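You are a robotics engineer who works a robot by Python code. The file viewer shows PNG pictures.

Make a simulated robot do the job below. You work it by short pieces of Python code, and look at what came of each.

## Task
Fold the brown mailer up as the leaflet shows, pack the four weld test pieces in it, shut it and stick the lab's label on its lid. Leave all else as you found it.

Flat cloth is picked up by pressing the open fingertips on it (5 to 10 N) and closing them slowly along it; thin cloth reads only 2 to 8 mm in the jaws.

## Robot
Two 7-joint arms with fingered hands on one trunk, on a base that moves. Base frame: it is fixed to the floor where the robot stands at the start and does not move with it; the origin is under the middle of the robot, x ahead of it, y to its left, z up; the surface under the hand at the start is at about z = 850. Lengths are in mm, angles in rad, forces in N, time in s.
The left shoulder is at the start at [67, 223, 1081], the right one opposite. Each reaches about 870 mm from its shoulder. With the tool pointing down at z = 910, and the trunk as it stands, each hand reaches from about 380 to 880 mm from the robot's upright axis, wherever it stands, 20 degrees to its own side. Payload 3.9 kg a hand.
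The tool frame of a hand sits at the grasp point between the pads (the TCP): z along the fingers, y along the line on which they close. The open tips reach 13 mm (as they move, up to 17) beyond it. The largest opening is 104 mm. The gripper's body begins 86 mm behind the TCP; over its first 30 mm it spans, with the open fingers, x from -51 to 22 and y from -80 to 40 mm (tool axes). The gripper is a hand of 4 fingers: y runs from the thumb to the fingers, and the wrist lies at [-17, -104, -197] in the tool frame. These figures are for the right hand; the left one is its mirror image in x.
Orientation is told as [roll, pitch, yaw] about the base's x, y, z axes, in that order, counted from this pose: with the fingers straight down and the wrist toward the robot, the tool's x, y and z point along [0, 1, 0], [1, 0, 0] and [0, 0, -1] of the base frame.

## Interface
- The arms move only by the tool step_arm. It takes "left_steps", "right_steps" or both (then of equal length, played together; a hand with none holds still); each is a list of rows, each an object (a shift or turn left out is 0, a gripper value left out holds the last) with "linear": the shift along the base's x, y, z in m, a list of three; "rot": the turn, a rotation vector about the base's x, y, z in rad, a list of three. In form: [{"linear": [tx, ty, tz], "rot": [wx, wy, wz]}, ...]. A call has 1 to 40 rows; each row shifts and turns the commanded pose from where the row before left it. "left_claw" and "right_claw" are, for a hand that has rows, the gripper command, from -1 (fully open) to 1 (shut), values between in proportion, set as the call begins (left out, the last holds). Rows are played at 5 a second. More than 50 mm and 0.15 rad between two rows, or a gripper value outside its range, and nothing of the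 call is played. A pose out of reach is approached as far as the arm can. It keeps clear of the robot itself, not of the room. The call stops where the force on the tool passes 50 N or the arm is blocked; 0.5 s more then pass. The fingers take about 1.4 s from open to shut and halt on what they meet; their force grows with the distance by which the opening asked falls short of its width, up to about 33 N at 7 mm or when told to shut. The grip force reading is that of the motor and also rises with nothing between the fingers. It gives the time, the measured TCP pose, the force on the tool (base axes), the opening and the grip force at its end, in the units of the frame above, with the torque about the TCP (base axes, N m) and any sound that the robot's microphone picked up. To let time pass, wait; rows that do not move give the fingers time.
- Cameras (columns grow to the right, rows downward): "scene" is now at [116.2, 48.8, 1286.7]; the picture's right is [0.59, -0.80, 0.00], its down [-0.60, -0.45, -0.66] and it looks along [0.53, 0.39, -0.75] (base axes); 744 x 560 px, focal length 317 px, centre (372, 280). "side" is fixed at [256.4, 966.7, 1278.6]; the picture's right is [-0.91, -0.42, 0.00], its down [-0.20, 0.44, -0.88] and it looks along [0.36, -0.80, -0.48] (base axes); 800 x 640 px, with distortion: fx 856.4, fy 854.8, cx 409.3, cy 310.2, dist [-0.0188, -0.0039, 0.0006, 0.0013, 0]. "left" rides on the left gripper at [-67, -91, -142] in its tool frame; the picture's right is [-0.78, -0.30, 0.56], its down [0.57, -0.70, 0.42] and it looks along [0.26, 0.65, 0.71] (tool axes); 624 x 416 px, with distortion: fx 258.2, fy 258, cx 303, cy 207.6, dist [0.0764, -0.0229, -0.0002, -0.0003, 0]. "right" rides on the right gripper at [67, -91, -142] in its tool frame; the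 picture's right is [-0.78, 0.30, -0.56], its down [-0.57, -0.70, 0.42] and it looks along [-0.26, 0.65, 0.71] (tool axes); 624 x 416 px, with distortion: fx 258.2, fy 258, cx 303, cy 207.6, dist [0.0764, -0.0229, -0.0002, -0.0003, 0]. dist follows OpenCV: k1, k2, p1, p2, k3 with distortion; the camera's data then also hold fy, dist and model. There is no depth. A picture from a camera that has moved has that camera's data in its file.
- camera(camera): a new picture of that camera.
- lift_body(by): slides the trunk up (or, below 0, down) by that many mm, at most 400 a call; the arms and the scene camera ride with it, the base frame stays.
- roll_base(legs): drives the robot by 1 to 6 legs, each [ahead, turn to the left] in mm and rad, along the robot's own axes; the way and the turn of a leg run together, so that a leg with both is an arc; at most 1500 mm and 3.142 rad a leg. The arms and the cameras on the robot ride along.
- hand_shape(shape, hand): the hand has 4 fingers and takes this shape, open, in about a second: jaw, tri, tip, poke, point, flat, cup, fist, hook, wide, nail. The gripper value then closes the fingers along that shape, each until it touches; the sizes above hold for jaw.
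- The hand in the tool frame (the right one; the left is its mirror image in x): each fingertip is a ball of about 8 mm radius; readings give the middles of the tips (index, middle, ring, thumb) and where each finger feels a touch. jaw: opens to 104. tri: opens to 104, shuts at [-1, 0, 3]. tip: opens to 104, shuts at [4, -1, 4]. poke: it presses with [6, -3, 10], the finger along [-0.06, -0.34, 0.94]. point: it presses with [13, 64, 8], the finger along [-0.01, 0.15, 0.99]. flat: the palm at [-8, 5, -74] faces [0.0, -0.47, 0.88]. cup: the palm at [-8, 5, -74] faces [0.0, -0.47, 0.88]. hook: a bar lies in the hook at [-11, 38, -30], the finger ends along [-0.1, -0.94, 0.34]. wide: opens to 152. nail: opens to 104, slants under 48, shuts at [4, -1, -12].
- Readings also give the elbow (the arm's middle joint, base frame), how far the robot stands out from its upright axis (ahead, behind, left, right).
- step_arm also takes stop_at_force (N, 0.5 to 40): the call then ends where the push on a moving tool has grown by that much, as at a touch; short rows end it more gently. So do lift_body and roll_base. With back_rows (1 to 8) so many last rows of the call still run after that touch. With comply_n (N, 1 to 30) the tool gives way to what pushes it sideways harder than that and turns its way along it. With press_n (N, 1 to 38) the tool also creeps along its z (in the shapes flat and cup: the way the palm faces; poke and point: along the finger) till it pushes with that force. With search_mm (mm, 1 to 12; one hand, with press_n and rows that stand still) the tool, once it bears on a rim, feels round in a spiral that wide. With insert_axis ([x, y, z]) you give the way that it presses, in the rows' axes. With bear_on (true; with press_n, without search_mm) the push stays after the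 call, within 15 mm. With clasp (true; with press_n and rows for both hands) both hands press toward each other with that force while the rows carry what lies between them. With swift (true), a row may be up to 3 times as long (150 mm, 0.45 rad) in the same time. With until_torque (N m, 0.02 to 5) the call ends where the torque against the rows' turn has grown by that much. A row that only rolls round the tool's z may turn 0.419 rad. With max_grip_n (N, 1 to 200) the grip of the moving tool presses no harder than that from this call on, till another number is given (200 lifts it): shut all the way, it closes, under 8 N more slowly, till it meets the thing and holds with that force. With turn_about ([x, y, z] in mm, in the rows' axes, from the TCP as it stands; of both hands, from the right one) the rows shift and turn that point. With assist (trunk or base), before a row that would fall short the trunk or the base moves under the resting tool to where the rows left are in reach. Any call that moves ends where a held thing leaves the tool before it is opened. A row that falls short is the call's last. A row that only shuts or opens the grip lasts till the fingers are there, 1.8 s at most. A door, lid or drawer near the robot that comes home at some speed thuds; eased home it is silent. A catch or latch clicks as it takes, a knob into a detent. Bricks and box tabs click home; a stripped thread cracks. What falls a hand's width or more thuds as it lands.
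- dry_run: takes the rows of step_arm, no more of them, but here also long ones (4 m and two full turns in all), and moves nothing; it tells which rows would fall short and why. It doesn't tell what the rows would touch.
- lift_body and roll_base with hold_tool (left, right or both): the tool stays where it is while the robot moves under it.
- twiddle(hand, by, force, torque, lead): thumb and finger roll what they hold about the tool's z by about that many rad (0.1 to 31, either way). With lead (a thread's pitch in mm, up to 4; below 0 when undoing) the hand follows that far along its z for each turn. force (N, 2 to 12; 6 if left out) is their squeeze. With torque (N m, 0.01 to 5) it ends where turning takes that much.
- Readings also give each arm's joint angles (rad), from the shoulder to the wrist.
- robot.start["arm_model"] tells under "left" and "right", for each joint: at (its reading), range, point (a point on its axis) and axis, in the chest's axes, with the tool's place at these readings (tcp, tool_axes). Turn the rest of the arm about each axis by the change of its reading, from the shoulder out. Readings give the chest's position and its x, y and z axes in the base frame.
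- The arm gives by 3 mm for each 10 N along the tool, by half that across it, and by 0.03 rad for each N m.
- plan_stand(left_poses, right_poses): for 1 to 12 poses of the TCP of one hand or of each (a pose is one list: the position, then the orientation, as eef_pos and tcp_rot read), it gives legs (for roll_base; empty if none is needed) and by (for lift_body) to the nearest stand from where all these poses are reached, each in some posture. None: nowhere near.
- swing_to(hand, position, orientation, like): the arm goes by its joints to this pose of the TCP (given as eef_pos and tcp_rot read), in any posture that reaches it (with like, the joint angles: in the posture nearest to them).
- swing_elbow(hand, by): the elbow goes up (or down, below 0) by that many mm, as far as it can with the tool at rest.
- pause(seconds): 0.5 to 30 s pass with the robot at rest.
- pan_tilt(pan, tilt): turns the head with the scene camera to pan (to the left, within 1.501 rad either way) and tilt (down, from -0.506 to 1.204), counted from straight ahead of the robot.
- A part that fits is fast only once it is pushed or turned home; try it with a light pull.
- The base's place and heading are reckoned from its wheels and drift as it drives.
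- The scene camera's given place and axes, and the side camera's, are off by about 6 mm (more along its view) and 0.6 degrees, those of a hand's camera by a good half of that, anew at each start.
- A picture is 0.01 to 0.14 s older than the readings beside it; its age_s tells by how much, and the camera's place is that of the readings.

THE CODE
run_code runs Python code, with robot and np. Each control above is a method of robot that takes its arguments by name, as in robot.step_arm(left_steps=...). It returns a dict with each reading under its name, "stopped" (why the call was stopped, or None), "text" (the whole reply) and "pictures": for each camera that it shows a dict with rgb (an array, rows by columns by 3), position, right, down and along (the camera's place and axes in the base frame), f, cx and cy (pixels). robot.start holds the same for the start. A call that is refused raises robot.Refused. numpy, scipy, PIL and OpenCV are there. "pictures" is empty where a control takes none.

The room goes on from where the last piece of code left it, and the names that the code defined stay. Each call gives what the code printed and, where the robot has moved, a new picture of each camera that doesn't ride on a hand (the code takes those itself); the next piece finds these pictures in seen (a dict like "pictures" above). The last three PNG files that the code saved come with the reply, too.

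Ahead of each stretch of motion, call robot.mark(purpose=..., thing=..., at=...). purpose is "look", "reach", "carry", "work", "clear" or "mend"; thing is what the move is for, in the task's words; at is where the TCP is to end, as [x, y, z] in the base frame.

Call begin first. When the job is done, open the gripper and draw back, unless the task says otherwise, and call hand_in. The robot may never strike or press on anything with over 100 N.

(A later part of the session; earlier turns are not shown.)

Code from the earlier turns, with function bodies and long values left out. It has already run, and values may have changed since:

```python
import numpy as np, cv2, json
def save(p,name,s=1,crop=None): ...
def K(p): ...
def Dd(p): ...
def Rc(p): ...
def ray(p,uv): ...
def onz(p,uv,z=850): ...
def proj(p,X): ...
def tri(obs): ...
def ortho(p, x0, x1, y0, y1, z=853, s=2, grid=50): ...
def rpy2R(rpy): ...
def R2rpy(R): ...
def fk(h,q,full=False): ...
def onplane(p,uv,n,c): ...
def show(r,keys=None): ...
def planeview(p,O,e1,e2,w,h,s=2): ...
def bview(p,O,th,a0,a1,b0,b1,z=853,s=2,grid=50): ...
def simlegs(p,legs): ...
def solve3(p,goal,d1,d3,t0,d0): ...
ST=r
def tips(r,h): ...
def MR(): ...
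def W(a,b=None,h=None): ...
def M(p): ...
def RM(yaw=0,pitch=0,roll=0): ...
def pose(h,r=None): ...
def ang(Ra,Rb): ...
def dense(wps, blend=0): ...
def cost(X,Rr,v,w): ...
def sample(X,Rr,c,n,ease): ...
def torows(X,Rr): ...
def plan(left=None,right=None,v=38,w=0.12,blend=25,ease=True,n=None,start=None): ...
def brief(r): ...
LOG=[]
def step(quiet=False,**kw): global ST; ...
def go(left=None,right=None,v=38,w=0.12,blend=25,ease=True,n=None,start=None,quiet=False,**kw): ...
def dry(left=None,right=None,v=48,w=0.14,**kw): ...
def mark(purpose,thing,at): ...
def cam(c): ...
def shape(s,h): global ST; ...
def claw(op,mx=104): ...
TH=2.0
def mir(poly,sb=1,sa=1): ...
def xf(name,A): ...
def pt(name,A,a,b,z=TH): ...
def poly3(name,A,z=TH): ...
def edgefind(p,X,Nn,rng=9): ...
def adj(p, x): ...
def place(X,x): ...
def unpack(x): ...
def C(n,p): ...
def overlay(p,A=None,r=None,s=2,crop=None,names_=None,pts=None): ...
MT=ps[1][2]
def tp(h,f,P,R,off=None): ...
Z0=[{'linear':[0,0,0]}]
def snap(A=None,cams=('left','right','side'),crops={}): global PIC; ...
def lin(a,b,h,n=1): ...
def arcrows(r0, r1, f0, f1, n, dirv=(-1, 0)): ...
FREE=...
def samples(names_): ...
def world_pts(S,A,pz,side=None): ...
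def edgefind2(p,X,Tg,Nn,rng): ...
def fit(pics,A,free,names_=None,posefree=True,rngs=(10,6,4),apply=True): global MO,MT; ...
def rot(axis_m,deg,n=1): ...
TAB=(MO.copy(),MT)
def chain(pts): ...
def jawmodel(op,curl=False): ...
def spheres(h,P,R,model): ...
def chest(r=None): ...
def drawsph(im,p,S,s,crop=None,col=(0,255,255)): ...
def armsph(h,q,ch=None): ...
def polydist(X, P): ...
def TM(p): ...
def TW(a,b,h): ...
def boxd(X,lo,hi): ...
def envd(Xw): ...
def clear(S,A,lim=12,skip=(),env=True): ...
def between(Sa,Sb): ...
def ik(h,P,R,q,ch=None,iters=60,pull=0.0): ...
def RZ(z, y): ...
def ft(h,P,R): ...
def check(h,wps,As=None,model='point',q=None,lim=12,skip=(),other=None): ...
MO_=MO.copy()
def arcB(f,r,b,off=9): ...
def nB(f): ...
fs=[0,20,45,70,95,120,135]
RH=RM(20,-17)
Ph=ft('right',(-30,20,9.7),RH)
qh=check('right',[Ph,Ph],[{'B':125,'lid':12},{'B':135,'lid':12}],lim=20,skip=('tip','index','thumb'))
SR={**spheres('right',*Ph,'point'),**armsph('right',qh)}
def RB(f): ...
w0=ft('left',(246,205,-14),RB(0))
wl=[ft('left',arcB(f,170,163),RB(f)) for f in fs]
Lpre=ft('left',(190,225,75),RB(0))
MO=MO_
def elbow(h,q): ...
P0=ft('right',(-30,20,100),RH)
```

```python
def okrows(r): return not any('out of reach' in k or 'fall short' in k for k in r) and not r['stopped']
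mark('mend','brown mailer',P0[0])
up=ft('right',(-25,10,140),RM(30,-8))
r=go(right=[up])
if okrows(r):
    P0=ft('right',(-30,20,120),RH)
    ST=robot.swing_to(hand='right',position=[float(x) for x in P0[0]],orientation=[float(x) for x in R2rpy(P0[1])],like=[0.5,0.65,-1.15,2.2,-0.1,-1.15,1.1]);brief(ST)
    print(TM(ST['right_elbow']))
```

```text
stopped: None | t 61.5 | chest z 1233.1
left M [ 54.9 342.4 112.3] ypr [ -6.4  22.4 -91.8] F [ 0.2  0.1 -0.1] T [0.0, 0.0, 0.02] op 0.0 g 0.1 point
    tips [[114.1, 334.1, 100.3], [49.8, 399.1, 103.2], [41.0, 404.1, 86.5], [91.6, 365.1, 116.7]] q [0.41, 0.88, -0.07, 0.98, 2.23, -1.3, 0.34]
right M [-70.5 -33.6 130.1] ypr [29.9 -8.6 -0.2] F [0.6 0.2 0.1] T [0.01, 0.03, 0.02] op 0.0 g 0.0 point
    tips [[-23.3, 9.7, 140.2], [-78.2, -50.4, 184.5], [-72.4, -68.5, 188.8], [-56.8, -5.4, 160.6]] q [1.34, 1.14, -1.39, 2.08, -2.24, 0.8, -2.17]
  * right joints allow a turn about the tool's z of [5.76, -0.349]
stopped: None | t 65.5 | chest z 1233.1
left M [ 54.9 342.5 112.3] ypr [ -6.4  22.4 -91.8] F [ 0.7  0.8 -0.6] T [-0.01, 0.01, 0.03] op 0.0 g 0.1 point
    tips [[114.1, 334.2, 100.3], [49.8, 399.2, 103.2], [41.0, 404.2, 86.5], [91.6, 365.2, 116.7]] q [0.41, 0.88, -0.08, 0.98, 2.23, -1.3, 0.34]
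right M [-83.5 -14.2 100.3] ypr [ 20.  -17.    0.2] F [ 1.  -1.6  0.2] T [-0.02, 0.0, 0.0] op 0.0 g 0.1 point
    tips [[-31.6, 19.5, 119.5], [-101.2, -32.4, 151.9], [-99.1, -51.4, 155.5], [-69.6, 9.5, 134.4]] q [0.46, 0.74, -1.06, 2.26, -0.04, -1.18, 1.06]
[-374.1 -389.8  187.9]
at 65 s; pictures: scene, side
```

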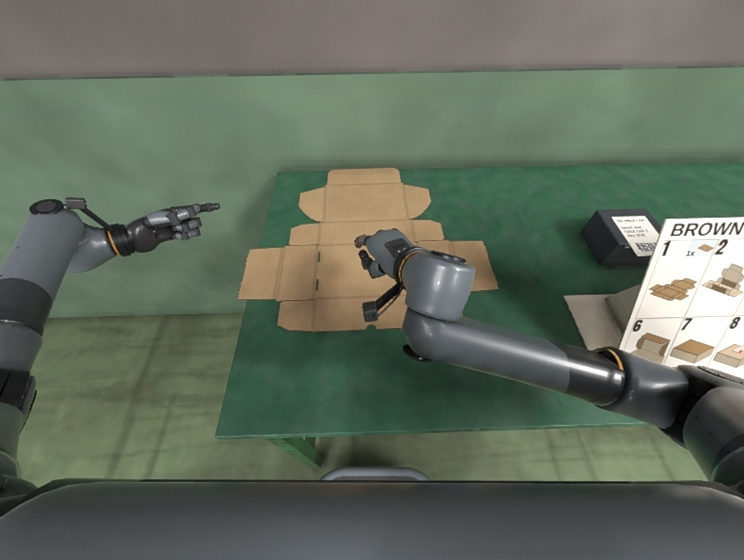

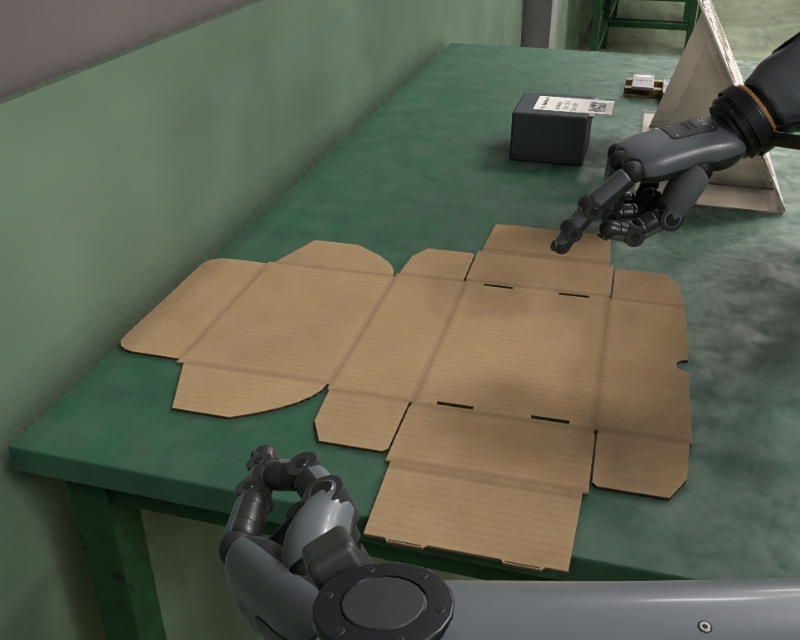

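```python
mark('reach','brown mailer',ft('right',(-30,20,10),RH)[0])
r=go(right=[ft('right',(-30,20,15),RH)],quiet=True)
if okrows(r):
    mark('work','brown mailer',ft('right',(-95,185,10),RH)[0])
    step(right_steps=Z0*4+lin(-2.5,6.3,0,1)+lin(-5,12.7,0,12)+lin(-2.5,6.3,0,1)+Z0,press_n=8,bear_on=True,insert_axis=[0,0,-1])
else: brief(r)
snap(cams=('left','right'))
```

```text
stopped: None | t 71.7 | chest z 1233.1
left M [ 53.2 340.9 113.9] ypr [ -6.4  22.4 -91.8] F [-0.   0.4 -0.8] T [-0.01, 0.02, -0.02] op 0.0 g 0.1 point
    tips [[112.4, 332.6, 101.9], [48.1, 397.6, 104.8], [39.3, 402.6, 88.1], [89.9, 363.5, 118.3]] q [0.41, 0.88, -0.08, 0.98, 2.23, -1.3, 0.34]
right M [-145.2  151.   -11.1] ypr [ 19.6 -18.3   0.2] F [ 0.8 -2.6  8. ] T [0.4, -0.36, -0.26] op 95.8 g 0.1 point
    tips [[-93.9, 183.3, 8.8], [-164.1, 132.5, 39.9], [-162.3, 113.4, 43.4], [-131.8, 174.2, 23.5]] q [0.33, 0.19, -1.32, 1.73, -0.52, -1.16, 1.21]
  * right_still pressing with 8
  * right_touch [[13.4, 60.0, 5.0], None, None, None]
  * right joints allow a turn about the tool's z of [0.524, -1.571]
at 72 s; pictures: scene, side, left.png, right.png
```

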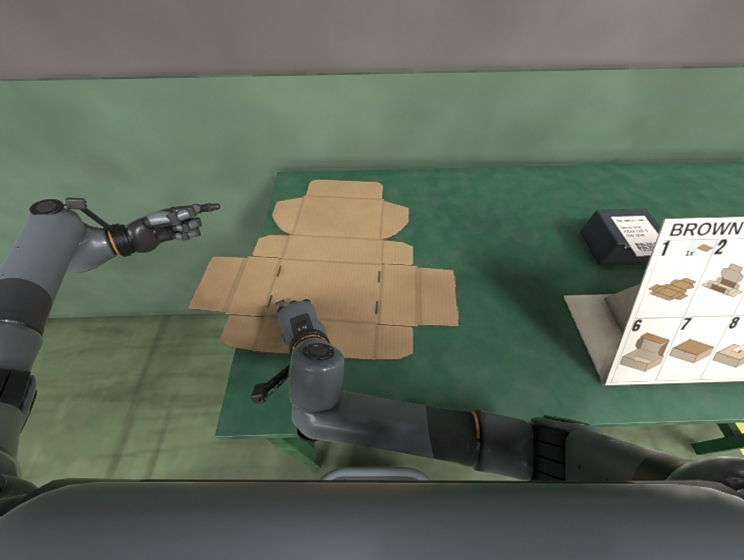

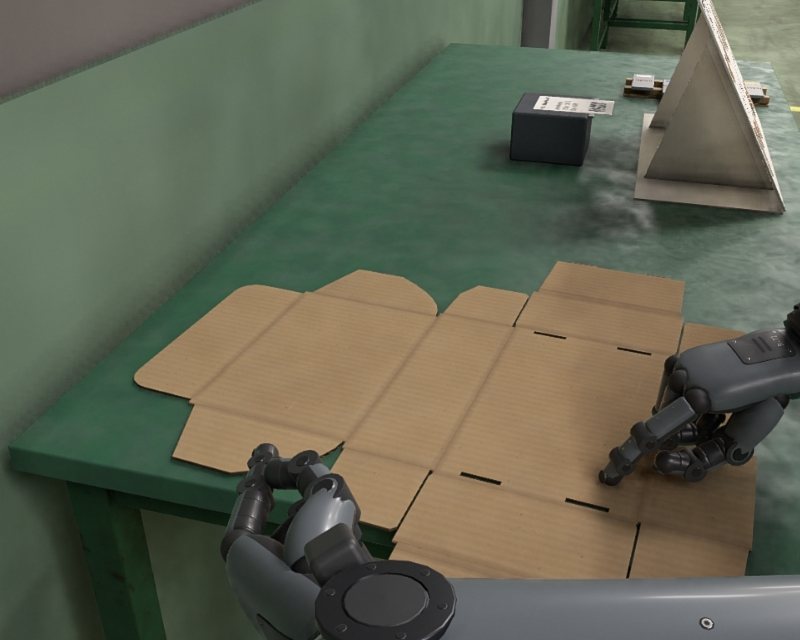

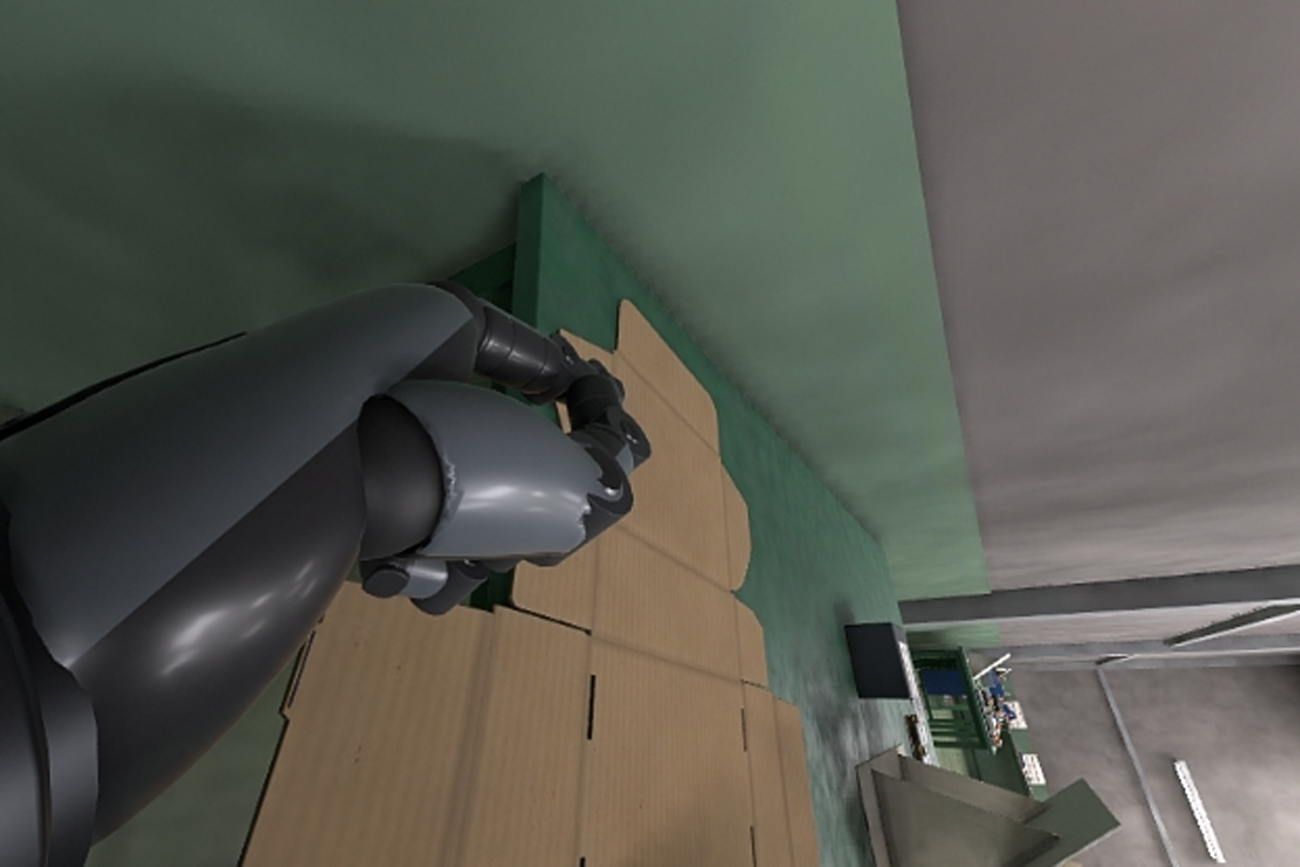

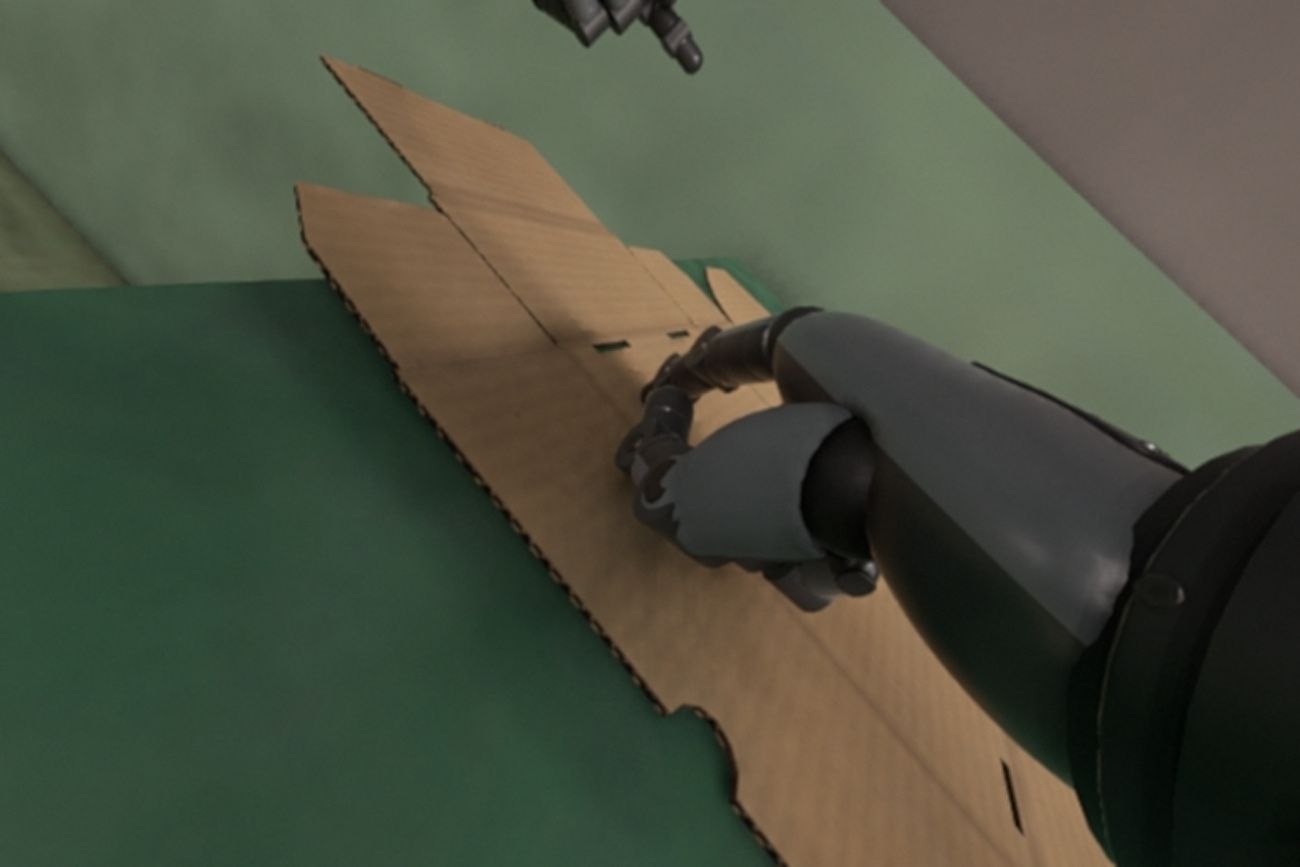

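```python
def pose_from(p,uvs,ms,z=TH):
    global MO,MT
    X=onz(p,uvs,MO[2]+z)[:,:2];m=np.array(ms,float);mc=m.mean(0);xc=X.mean(0);H=(m-mc).T@(X-xc)
    MT=np.arctan2(H[0,1]-H[1,0],H[0,0]+H[1,1]);MO=np.r_[xc-MR()[:2,:2]@mc,MO[2]]
sd=C('side',cam('side'))
pose_from(sd,[(481,478),(587,505),(550,335),(634,350)],[(40.5,115),(-40.5,115),(40.5,-115),(-40.5,-115)])
AN=fit([sd,C('scene',cam('scene'))],{},[],[k for k in FREE if k[0]!='o'])
print(TM(MO),np.degrees(MT-TAB[1]),M(tips(ST,'right')[0]))
print('edge in mailer frame',M(TW(-200,267,0)),M(TW(200,264.5,0)))
```

```text
shift [0.1 0.1] turn -0.10 {} [(153, 0.46), (230, 0.31)]
[-51.6  95.5   0. ] -6.809813328316089 [-52.4  82.2   8.8]
edge in mailer frame [-167.6  152.7    0. ] [229.8 197.7   0. ]
at 72 s; pictures: none, as the robot has not moved
```

```python
RH=pose('right')[1]
def linT(a,b,h,n=1): return [{'linear':[float(x) for x in (TW(a,b,h)-TAB[0])/1000]} for _ in range(n)]
mark('mend','brown mailer',ft('right',(-15,20,10),RH)[0])
r=go(right=[ft('right',(-48,76,20),RH),ft('right',(-18,25,20),RH),ft('right',(-15,20,12),RH)],v=25,blend=8,quiet=True)
if okrows(r):
    step(right_steps=Z0*3,press_n=10,bear_on=True,insert_axis=[0,0,-1],quiet=True)
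    mark('work','brown mailer',ST['right_eef_pos']+(TW(-8,66,0)-TAB[0]))
    step(right_steps=linT(-0.5,4,0)+linT(-1,8.3,0,7)+linT(-0.5,4,0)+Z0,press_n=10,bear_on=True,insert_axis=[0,0,-1])
else: brief(r)
sd=C('side',cam('side'));sc=C('scene',cam('scene'))
```

```text
stopped: None | t 76.7 | chest z 1230.2
left M [ 74.7 256.1 114.1] ypr [  0.4  22.4 -91.8] F [-1.1  0.1  0.6] T [0.0, 0.0, 0.0] op 0.0 g 0.1 point
    tips [[134.4, 254.8, 102.1], [62.9, 311.7, 105.0], [53.6, 315.6, 88.3], [108.4, 282.9, 118.5]] q [0.41, 0.88, -0.08, 0.98, 2.23, -1.3, 0.34]
right M [-78.6  45.8 -11.3] ypr [ 26.1 -18.6   0.3] F [ 1.  -3.1  9.3] T [0.45, -0.38, -0.2] op 96.2 g 0.1 point
    tips [[-31.3, 83.8, 8.0], [-95.5, 25.0, 39.6], [-91.4, 6.3, 43.0], [-68.1, 70.3, 23.4]] q [0.34, 0.18, -1.28, 1.69, -0.51, -1.12, 1.19]
  * right_still pressing with 10
  * right_touch [[13.1, 60.6, 5.0], None, None, None]
  * right joints allow a turn about the tool's z of [0.524, -1.571]
at 77 s; pictures: scene, side
```

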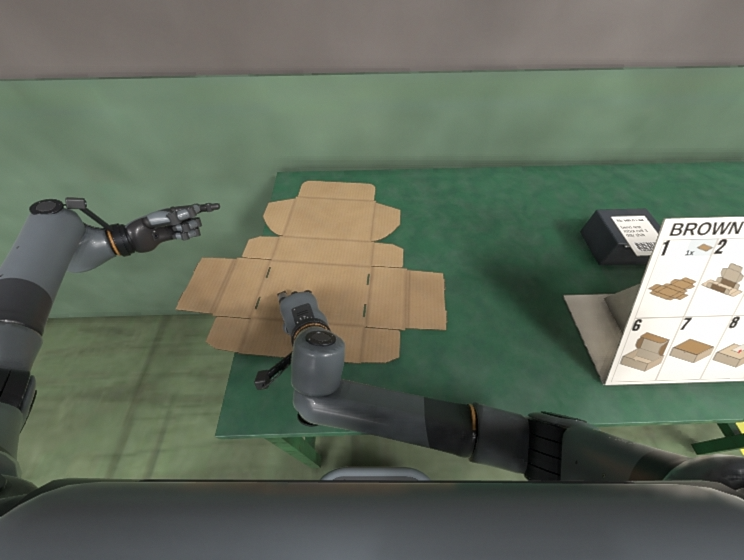

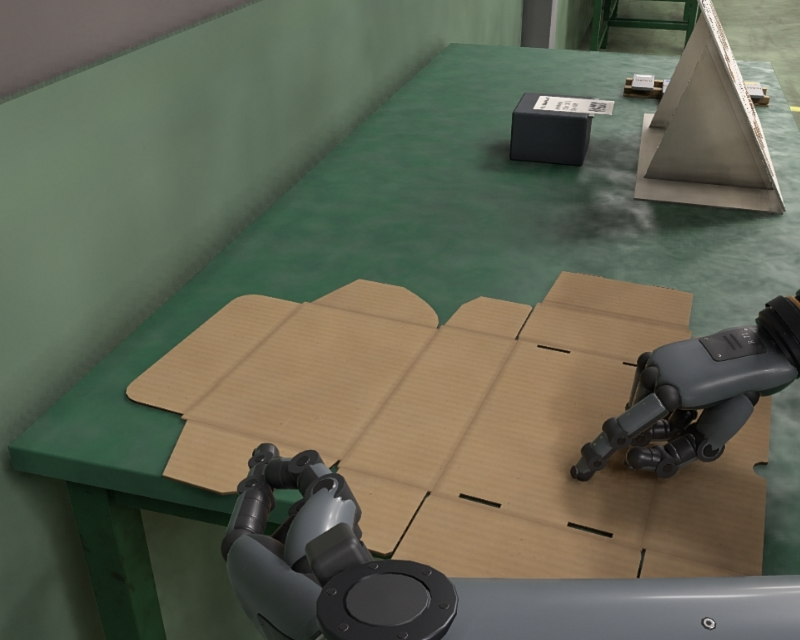

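```python
pose_from(sd,[(480,500),(590,529),(553,349)],[(40.5,115),(-40.5,115),(40.5,-115)])
AN=fit([sd,sc],{},[],[k for k in FREE if k[0]!='o'])
print(TM(MO),np.degrees(MT-TAB[1]),M(tips(ST,'right')[0]))
print('edge in mailer frame',M(TW(-200,267,0)),M(TW(170,264.5,0)))
save(overlay(sd,{},ST,s=2.5,crop=(100,250,700,640)),'a.png')
```

```text
shift [-0.2  0.1] turn -0.15 {} [(154, 0.39), (228, 0.31)]
[-56.7 120.7   0. ] -7.35995689555601 [-23.8  59.2   8. ]
edge in mailer frame [-160.8  126.8    0. ] [206.4 171.7   0. ]
at 77 s; pictures: a.png
```

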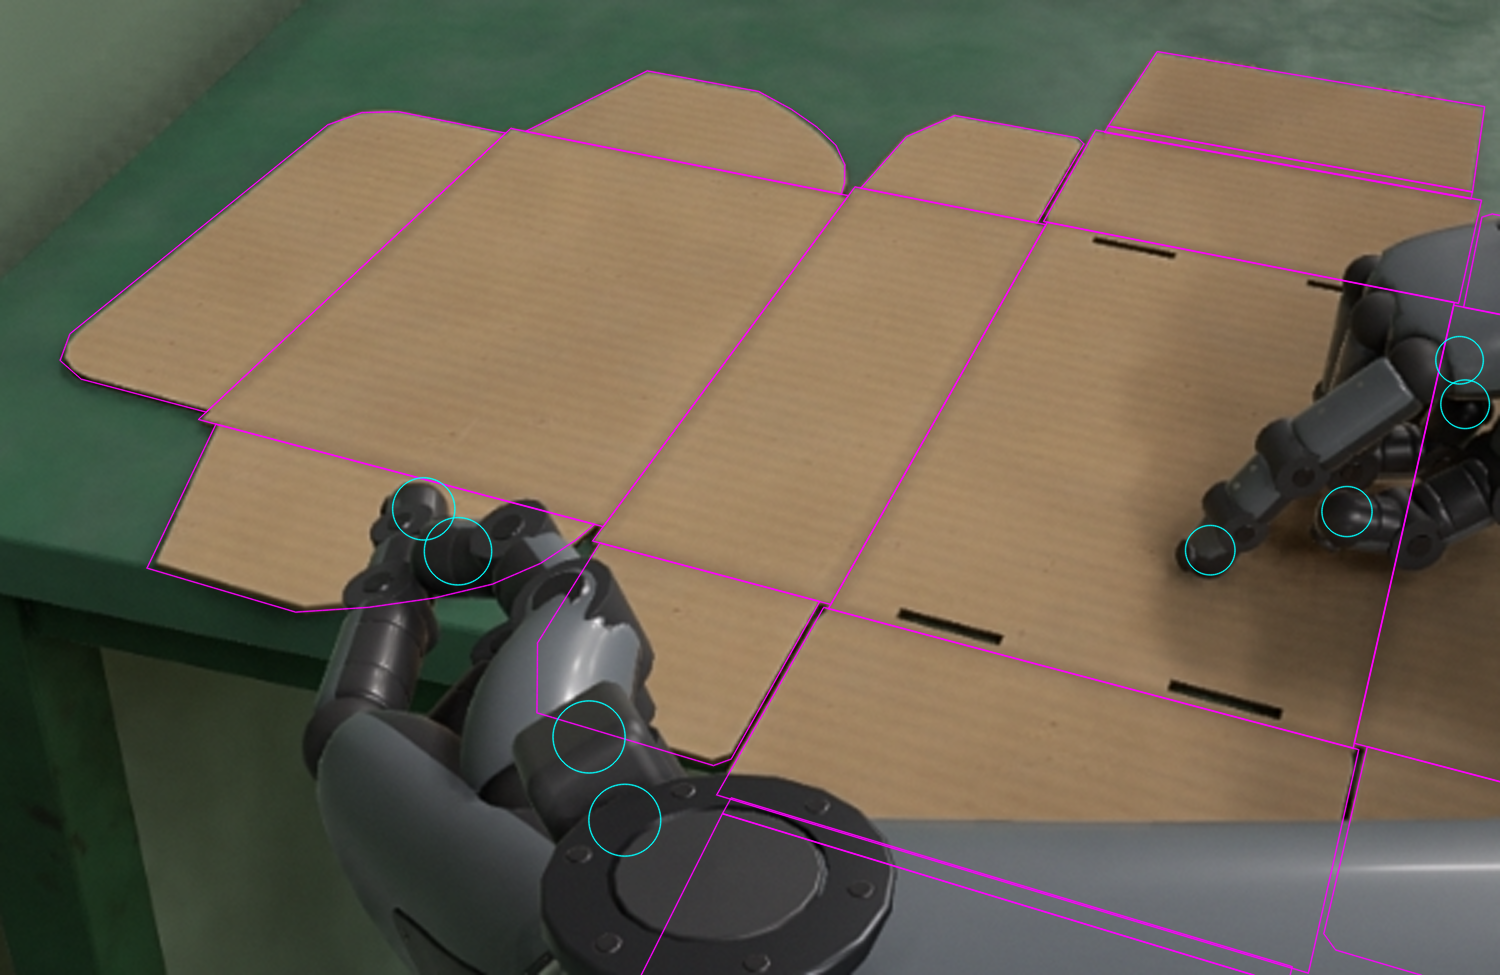

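```python
RH=RM(26,-14)
w=[ft('right',(-15,45,28),RH),ft('right',(105,-200,28),RH),ft('right',(112,-206,10.5),RH)]
check('right',w,{},lim=8,skip=('tip',))
mark('mend','brown mailer',ft('right',(112,-155,8),RH)[0])
r=go(right=w,blend=12,quiet=True)
if okrows(r):
    step(right_steps=Z0*2+lin(0,5,0,2)+lin(0,7,0,6),press_n=1.5,insert_axis=[0,0,-1])
else: brief(r)
sd=C('side',cam('side'));sc=C('scene',cam('scene'))
```

```text
0 ikerr 0 [0.36, 0.18, -1.22, 1.79, -0.37, -1.24, 1.07] [] 
1 ikerr 0 [0.25, 0.84, -0.84, 2.03, 0.09, -0.83, 0.86] [] 
2 ikerr 0 [0.25, 0.82, -0.85, 1.97, 0.08, -0.77, 0.86] [] 
stopped: None | t 81.7 | chest z 1229.7
left M [ 81.3 234.7 113.2] ypr [  1.   22.4 -91.8] F [0.7 0.3 0.2] T [0.04, 0.0, -0.01] op 0.0 g 0.0 point
    tips [[141.1, 234.0, 101.2], [69.0, 290.2, 104.1], [59.6, 294.0, 87.4], [114.8, 261.8, 117.6]] q [0.4, 0.89, -0.08, 0.98, 2.23, -1.3, 0.34]
right M [  61.3 -191.2   -6.9] ypr [ 26.4 -12.7  -0.1] F [-0.1 -1.5  2.3] T [0.1, -0.09, 0.0] op 0.3 g 0.0 point
    tips [[111.1, -151.7, 7.4], [49.2, -209.2, 46.3], [53.6, -227.8, 50.3], [74.7, -164.9, 25.4]] q [0.3, 0.66, -0.89, 1.91, 0.04, -0.88, 0.84]
  * right_touch [[13.0, 62.8, 5.7], None, None, None]
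  * right joints allow a turn about the tool's z of [1.571, -4.189]
at 82 s; pictures: scene, side
```

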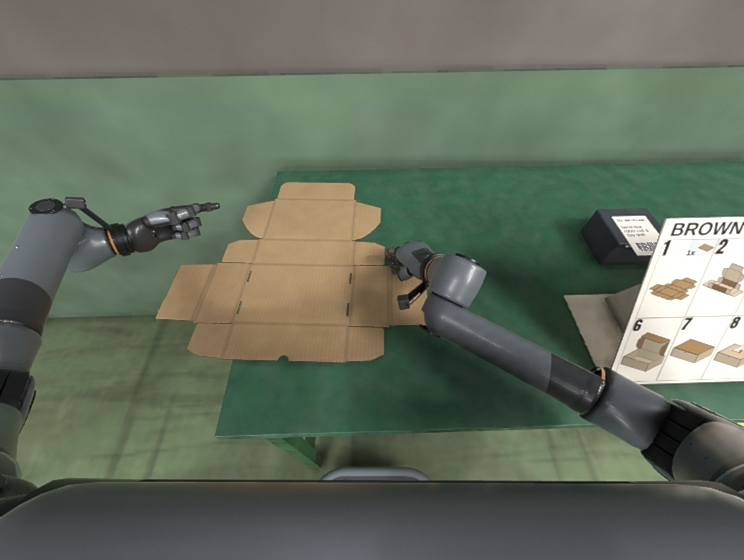

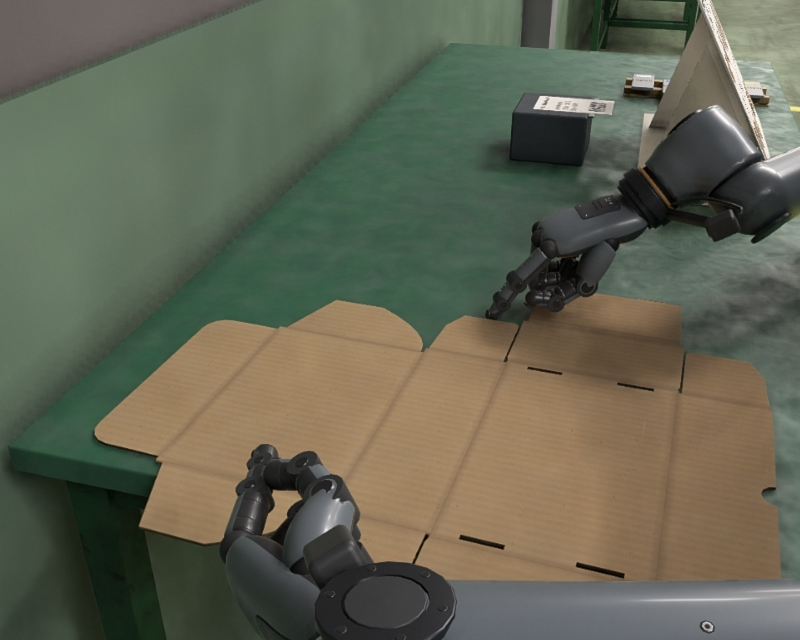

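```python
pose_from(sd,[(482,542),(600,570),(545,370),(635,386)],[(40.5,115),(-40.5,115),(40.5,-115),(-40.5,-115)])
AN=fit([sd,sc],{},[],[k for k in FREE if k[0]!='o'])
print(TM(MO),np.degrees(MT-TAB[1]))
print('edge in mailer frame',M(TW(-200,267,0)),M(TW(190,264.5,0)))
RH=RM(24,-17)
Ph=ft('right',(-15,25,9.7),RH)
qh=check('right',[Ph,Ph,Ph],[{},{'B':122,'lid':12},{'B':132,'lid':12}],lim=25,skip=('tip','index','thumb'))
SR={**spheres('right',*Ph,'point'),**armsph('right',qh)}
w0=[ft('left',(205,212,40),RB(0)),ft('left',(222,200,-14),RB(0)),ft('left',(240,168,-14),RB(0))]
wl=[ft('left',arcB(f,168,162),RB(f)) for f in fs]
check('left',w0+wl,[{}]*3+[{'B':f} for f in fs],other=SR)
p=plan(left=w0+wl,blend=0);print(robot.dry_run(**p)['text'][:400])
```

```text
shift [-0.1 -0. ] turn 0.01 {} [(150, 0.55), (227, 0.31)]
[-59.6 159.    0. ] -4.1422675921903345
edge in mailer frame [-147.9   97.5    0. ] [241.3 123.2   0. ]
0 ikerr 0 [0.28, 0.13, -1.22, 1.7, -0.5, -1.12, 1.09] [('middle', 'base', 19), ('middle', 'table', 21), ('middle', 'F', 22), ('ring', 'base', 24)] 
1 ikerr 0 [0.28, 0.13, -1.22, 1.7, -0.5, -1.12, 1.09] [('middle', 'base', 19), ('middle', 'table', 21), ('middle', 'F', 22), ('ring', 'base', 24)] 
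2 ikerr 0 [0.28, 0.13, -1.22, 1.7, -0.5, -1.12, 1.09] [('palm', 'lid', 14), ('ring', 'lid', 15), ('wrist', 'tuck', 15), ('middle', 'base', 19), ('middle', 'lid', 19), ('middle', 'table', 21), ('middle', 'F', 22), ('ring', 'base', 24)] 
0 ikerr 0 [0.53, 0.86, -0.22, 0.83, 2.18, -1.16, 0.87] [] (199, 'upper', 'cam')
1 ikerr 14 [0.88, 0.63, 0.32, 0.12, 1.55, -1.35, 0.55] [] (176, 'upper', 'cam')
2 ikerr 8 [0.72, 0.53, 0.29, 0.48, 1.56, -1.29, 0.73] [('index', 'dL', 6), ('tip', 'dL', 6), ('thumb', 'dL', 7), ('ring', 'eBL', 10), ('wrist', 'iL', 12)] (137, 'upper', 'cam')
3 ikerr 4 [0.76, 0.54, 0.28, 0.42, 1.56, -1.28, 0.72] [('index', 'dL', 0), ('tip', 'dL', 0), ('thumb', 'dL', 6), ('middle', 'dL', 8), ('ring', 'eBL', 11)] (141, 'upper', 'cam')
4 ikerr 1 [0.77, 0.58, 0.32, 0.46, 1.62, -1.41, 0.63] [('index', 'dL', -1), ('tip', 'dL', 0), ('middle', 'dL', 8), ('thumb', 'dL', 10)] (152, 'upper', 'cam')
5 ikerr 0 [0.67, 0.6, 0.37, 0.7, 1.7, -1.6, 0.6] [('index', 'dL', 0), ('tip', 'dL', 1), ('middle', 'dL', 11)] (154, 'upper', 'cam')
6 ikerr 1 [0.54, 0.64, 0.4, 0.95, 1.78, -1.77, 0.56] [('index', 'dL', 1), ('tip', 'dL', 1), ('thumb', 'dL', 11)] (162, 'upper', 'cam')
7 ikerr 0 [0.29, 0.63, 0.48, 1.35, 1.84, -1.8, 0.54] [('tip', 'dL', 1), ('index', 'dL', 2), ('thumb', 'dL', 7)] (177, 'upper', 'cam')
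8 ikerr 0 [0.01, 0.56, 0.58, 1.68, 1.83, -1.75, 0.4] [('tip', 'dL', 1), ('thumb', 'dL', 2), ('index', 'dL', 3)] (166, 'tip', 'index')
9 ikerr 0 [-0.14, 0.48, 0.62, 1.82, 1.8, -1.7, 0.29] [('tip', 'dL', 1), ('thumb', 'dL', 1), ('index', 'dL', 4)] (149, 'tip', 'index')
left hand would fall short: row 7 (row 7: the arm is stretched; short by 7.0 mm and 0.0 rad; another posture of the arm reaches the last pose; with assist the robot looks for a place from which the rows are in reach)
left fingertips at the last pose, as now bent (base frame): [[305.0, 586.0, 976.0], [240.0, 651.0, 979.0], [235.0, 661.0, 963.0], [278.0, 612.0, 993.0]]
at 82 s; pictures: scene, side
```

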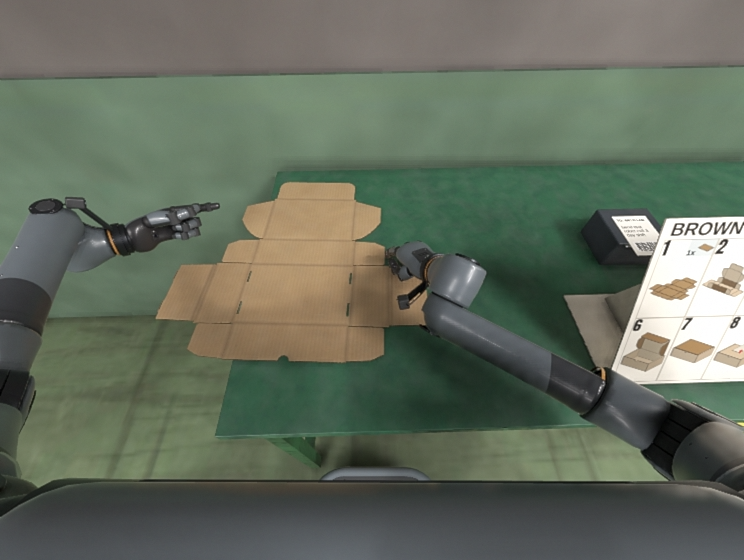

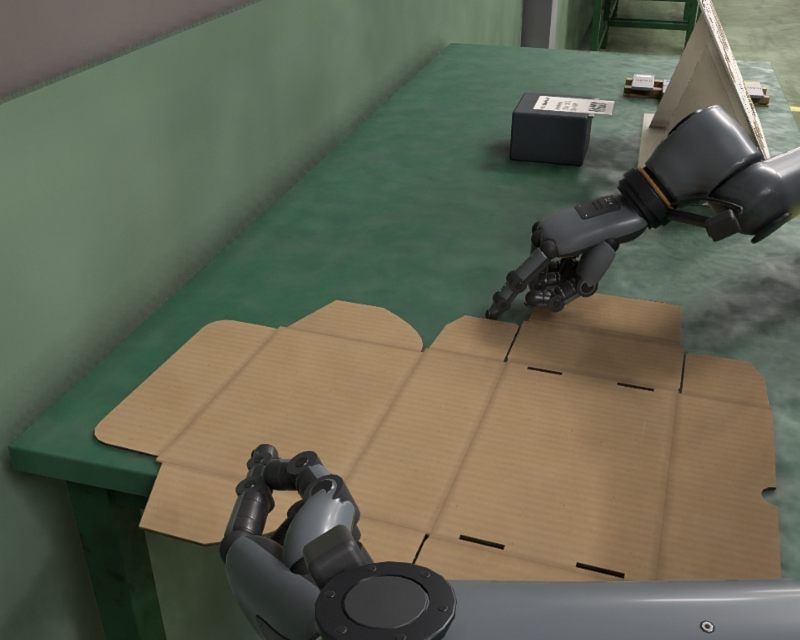

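```python
def RB(f):
    y=np.interp(f,[0,130],[56,5]);return RZ(np.array([np.interp(f,[0,90],[0.42,0.1]),-1,0])+np.interp(f,[0,70,130],[0.15,0.42,0.42])*nB(f),(np.cos(np.radians(y)),0,-np.sin(np.radians(y))))
w0=[ft('left',(205,210,40),RB(0)),ft('left',(222,197,-12),RB(0)),ft('left',(238,166,-13),RB(0))]
wl=[ft('left',arcB(f,164,163),RB(f)) for f in fs]
check('left',w0+wl,[{}]*3+[{'B':f} for f in fs],other=SR)
p=plan(left=w0+wl,blend=0);print(robot.dry_run(**p)['text'][:200])
```

```text
0 ikerr 0 [0.45, 0.96, -0.3, 1.07, 2.16, -0.99, 1.14] [] (217, 'upper', 'cam')
1 ikerr 0 [0.58, 0.8, -0.32, 0.77, 2.12, -1.04, 0.98] [] (182, 'upper', 'cam')
2 ikerr 0 [0.6, 0.76, -0.35, 0.8, 2.09, -0.98, 1.02] [('index', 'dL', 4), ('tip', 'dL', 5), ('thumb', 'dL', 7), ('ring', 'eBL', 8), ('middle', 'dL', 11)] (174, 'upper', 'cam')
3 ikerr 0 [0.59, 0.77, -0.36, 0.83, 2.09, -0.97, 1.04] [('index', 'dL', -2), ('tip', 'dL', 0), ('middle', 'dL', 6), ('thumb', 'dL', 9), ('ring', 'eBL', 11)] (176, 'upper', 'cam')
4 ikerr 0 [0.57, 0.81, -0.26, 0.86, 2.17, -1.09, 0.88] [('index', 'dL', -2), ('tip', 'dL', 1), ('middle', 'dL', 9), ('thumb', 'dL', 12)] (185, 'upper', 'cam')
5 ikerr 0 [0.55, 0.85, -0.16, 0.88, 2.24, -1.32, 0.67] [('index', 'dL', -1), ('tip', 'dL', 1)] (198, 'upper', 'cam')
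6 ikerr 1 [0.51, 0.93, -0.1, 0.94, 2.29, -1.54, 0.49] [('index', 'dL', 1), ('tip', 'dL', 1), ('thumb', 'dL', 11)] (214, 'upper', 'cam')
7 ikerr 0 [0.23, 1.06, 0.0, 1.29, 2.36, -1.49, 0.36] [('tip', 'dL', 1), ('index', 'dL', 2), ('thumb', 'dL', 8)] (200, 'tip', 'index')
8 ikerr 0 [-0.17, 1.12, 0.19, 1.6, 2.4, -1.32, 0.14] [('tip', 'dL', 1), ('index', 'dL', 3), ('thumb', 'dL', 3)] (166, 'tip', 'index')
9 ikerr 0 [-0.37, 1.08, 0.28, 1.73, 2.38, -1.22, 0.01] [('tip', 'dL', 1), ('thumb', 'dL', 2), ('index', 'dL', 4)] (149, 'tip', 'index')
every row is in reach
left fingertips at the last pose, as now bent (base frame): [[308.0, 587.0, 973.0], [243.0, 652.0, 976.0], [238.0, 663.0, 960.0], [281.0, 614.0, 991.0]]
at 82 s; pictures: scene, side
```

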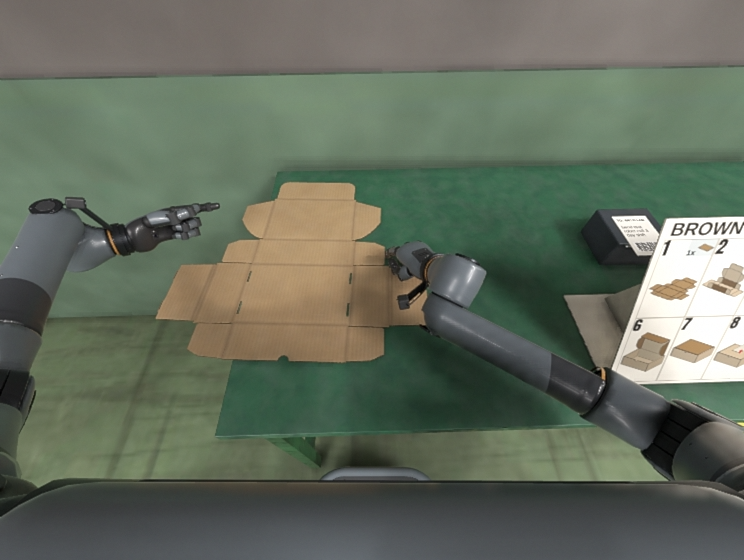

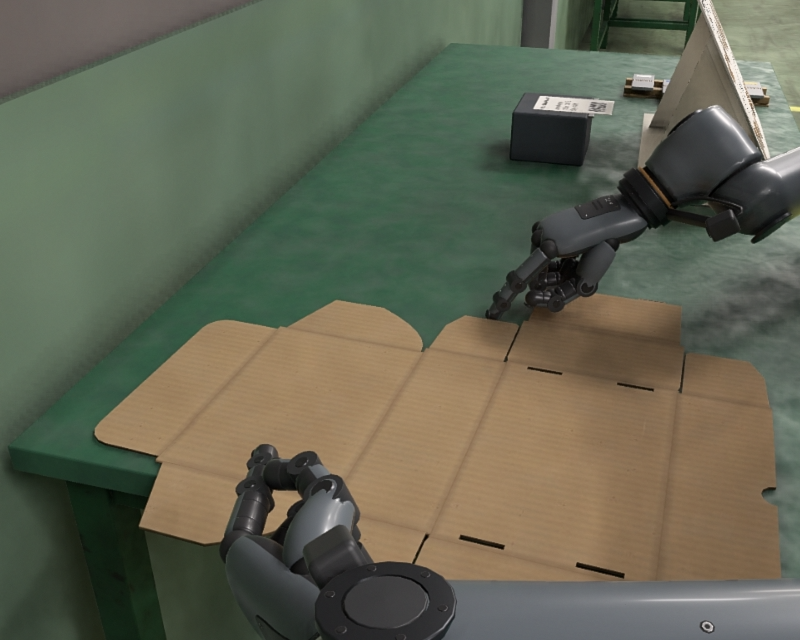

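```python
mark('reach','back wall of the brown mailer',w0[-1][0])
tR=M(tips(ST,'right')[0])
r=go(left=w0[:2],right=[ft('right',tR+[0,-3,20],RH),ft('right',(-10,15,30),RH),ft('right',(-15,25,13),RH)],blend=10,quiet=True)
assert okrows(r),r['text']
step(right_steps=Z0*3,press_n=16,bear_on=True,insert_axis=[0,0,-1],quiet=True)
mark('work','back wall of the brown mailer',ft('left',arcB(60,164,163),RB(60))[0])
r=go(left=[w0[2]]+[ft('left',arcB(f,164,163),RB(f)) for f in range(0,61,10)],v=16,blend=5)
snap({'B':55,'lid':8},cams=('side','right'))
```

```text
stopped: None | t 88.2 | chest z 1231.3
left M [109.1 174.9 159.9] ypr [ -13.1   30.9 -102.3] F [ 1.5  1.3 -2.1] T [0.03, 0.02, 0.09] op 95.9 g 0.1 point
    tips [[167.2, 163.8, 139.5], [103.7, 230.0, 144.0], [92.2, 233.1, 128.6], [146.4, 196.2, 154.8]] q [0.54, 0.88, -0.1, 0.89, 2.24, -1.47, 0.57]
right M [-63.9  -9.9 -14.1] ypr [ 23.8 -19.1   0.4] F [ 1.9 -1.5 16.5] T [0.76, -0.74, -0.11] op 0.3 g 0.1 point
    tips [[-13.7, 26.7, 7.4], [-82.0, -30.2, 36.5], [-78.7, -49.2, 39.9], [-52.7, 13.9, 20.8]] q [0.26, 0.13, -1.23, 1.66, -0.56, -1.07, 1.13]
  * left_touch [[-12.8, 57.2, 5.0], None, None, None]
  * right_still pressing with 16
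  * right_touch [[14.0, 63.2, 3.8], None, None, None]
  * left joints allow a turn about the tool's z of [0.698, -0.698]
at 88 s; pictures: scene, side, side.png, right.png
```

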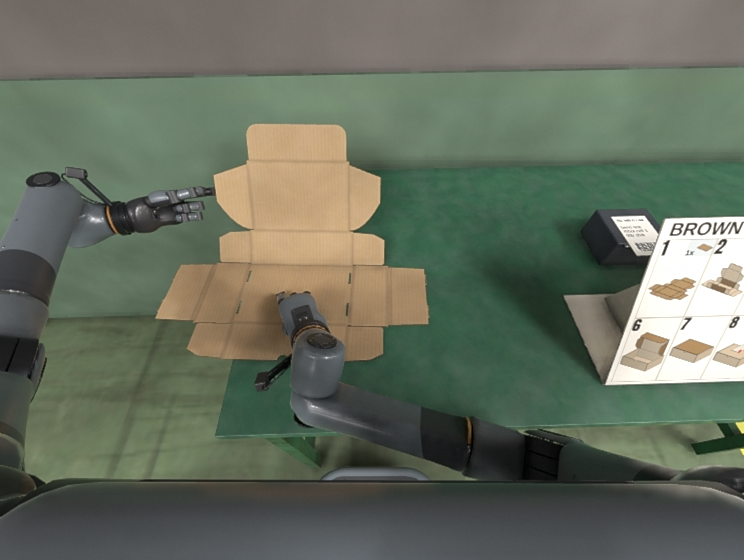

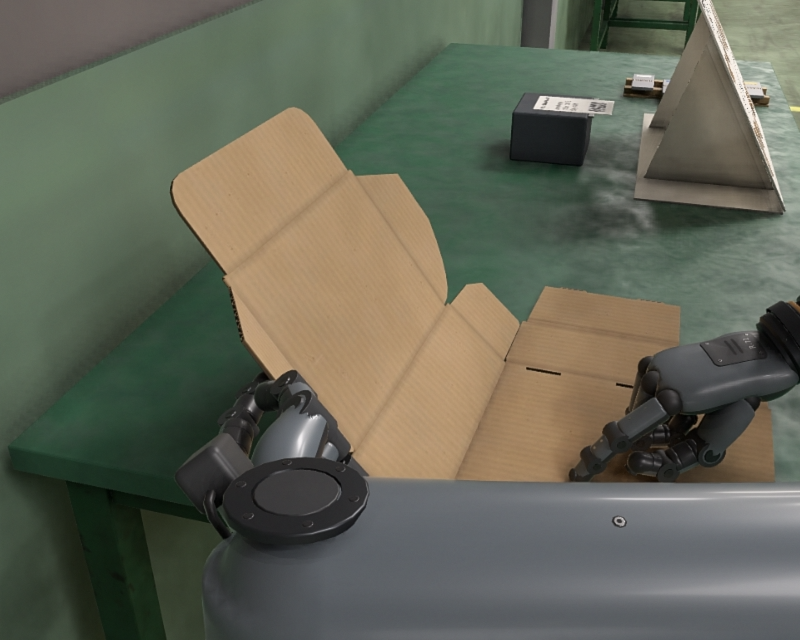

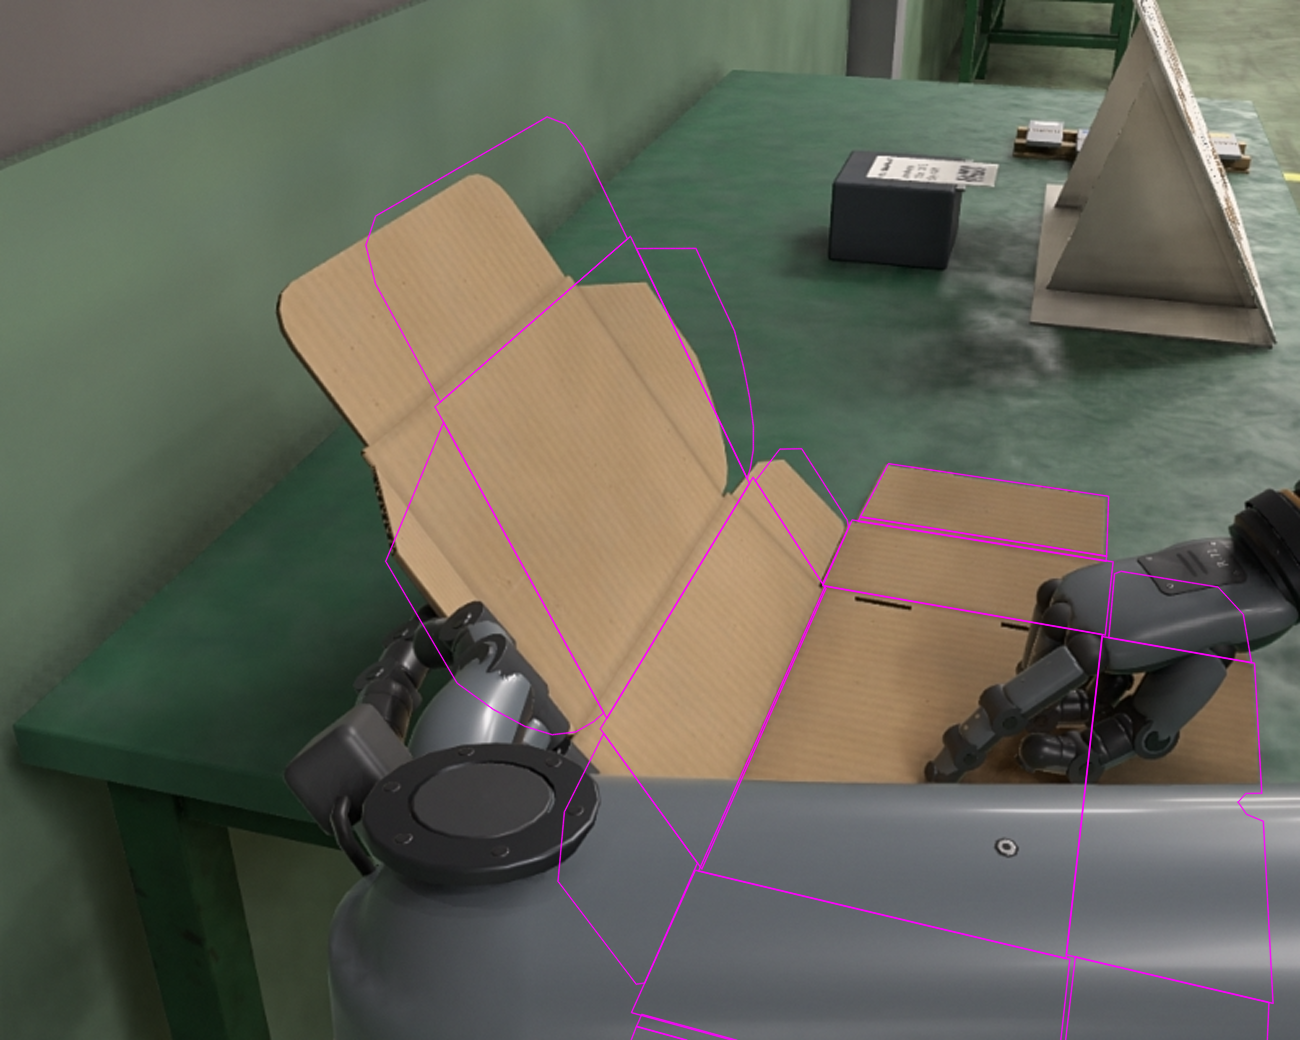

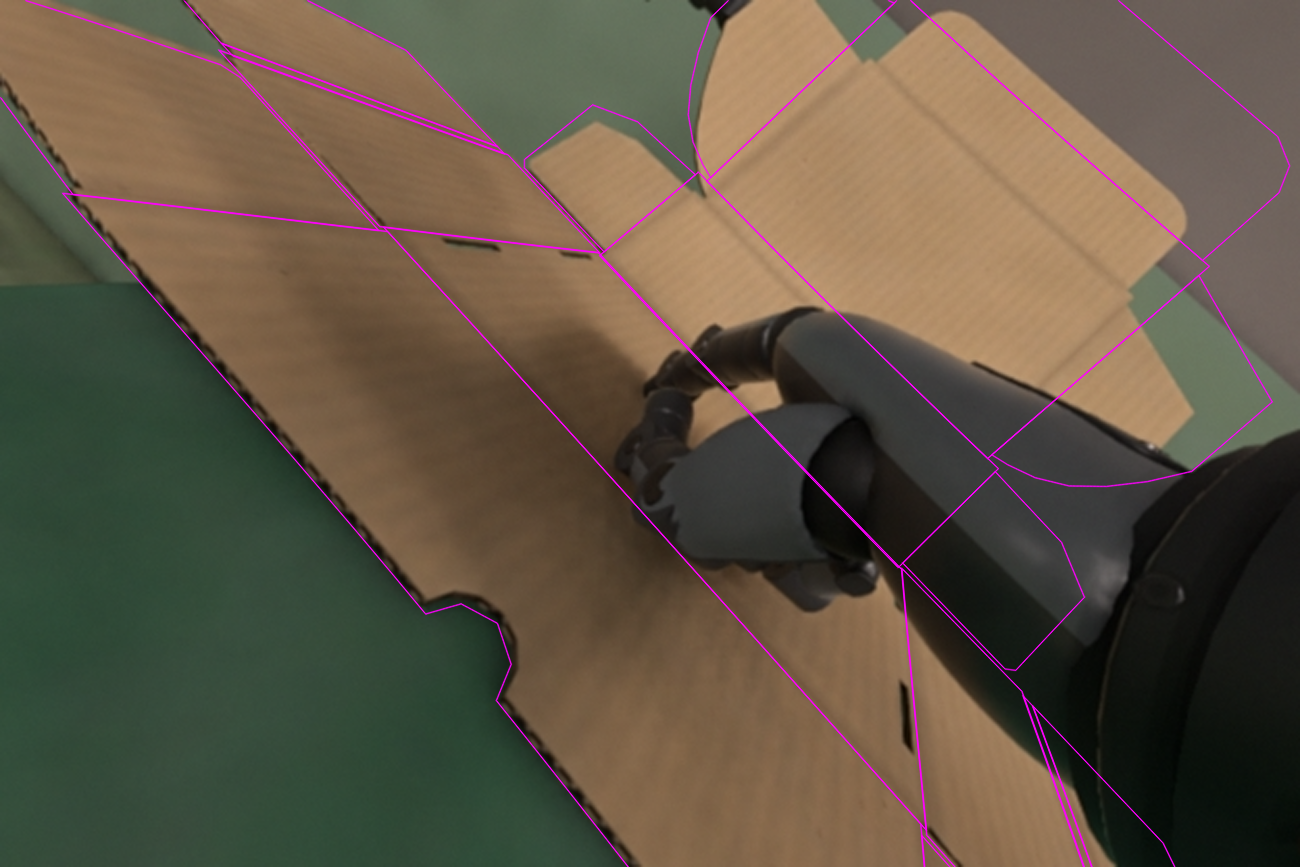

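```python
sc=C('scene',cam('scene'))
NO=[k for k in FREE if k[0]!='o']
AN=fit([PIC['side'],sc,PIC['right']],{'B':41,'lid':11,'dL':25},['B','lid','tuck','dL','dR','F'],NO,rngs=(14,8,4))
save(overlay(PIC['side'],AN,ST,s=2.5,crop=(120,80,620,520)),'a.png')
print(clear(spheres('left',*pose('left'),'point'),AN,30))
```

```text
shift [1.1 0.7] turn -0.00 {'B': np.float64(41.4), 'lid': np.float64(12.8), 'tuck': np.float64(-0.3), 'dL': np.float64(33.6), 'dR': np.float64(0.4), 'F': np.float64(0.8)} [(106, 0.43), (228, 0.41), (116, 0.34)]
[('tip', 'dL', 0), ('index', 'dL', 5), ('thumb', 'dL', 19), ('middle', 'dL', 23)]
at 88 s; pictures: a.png
```

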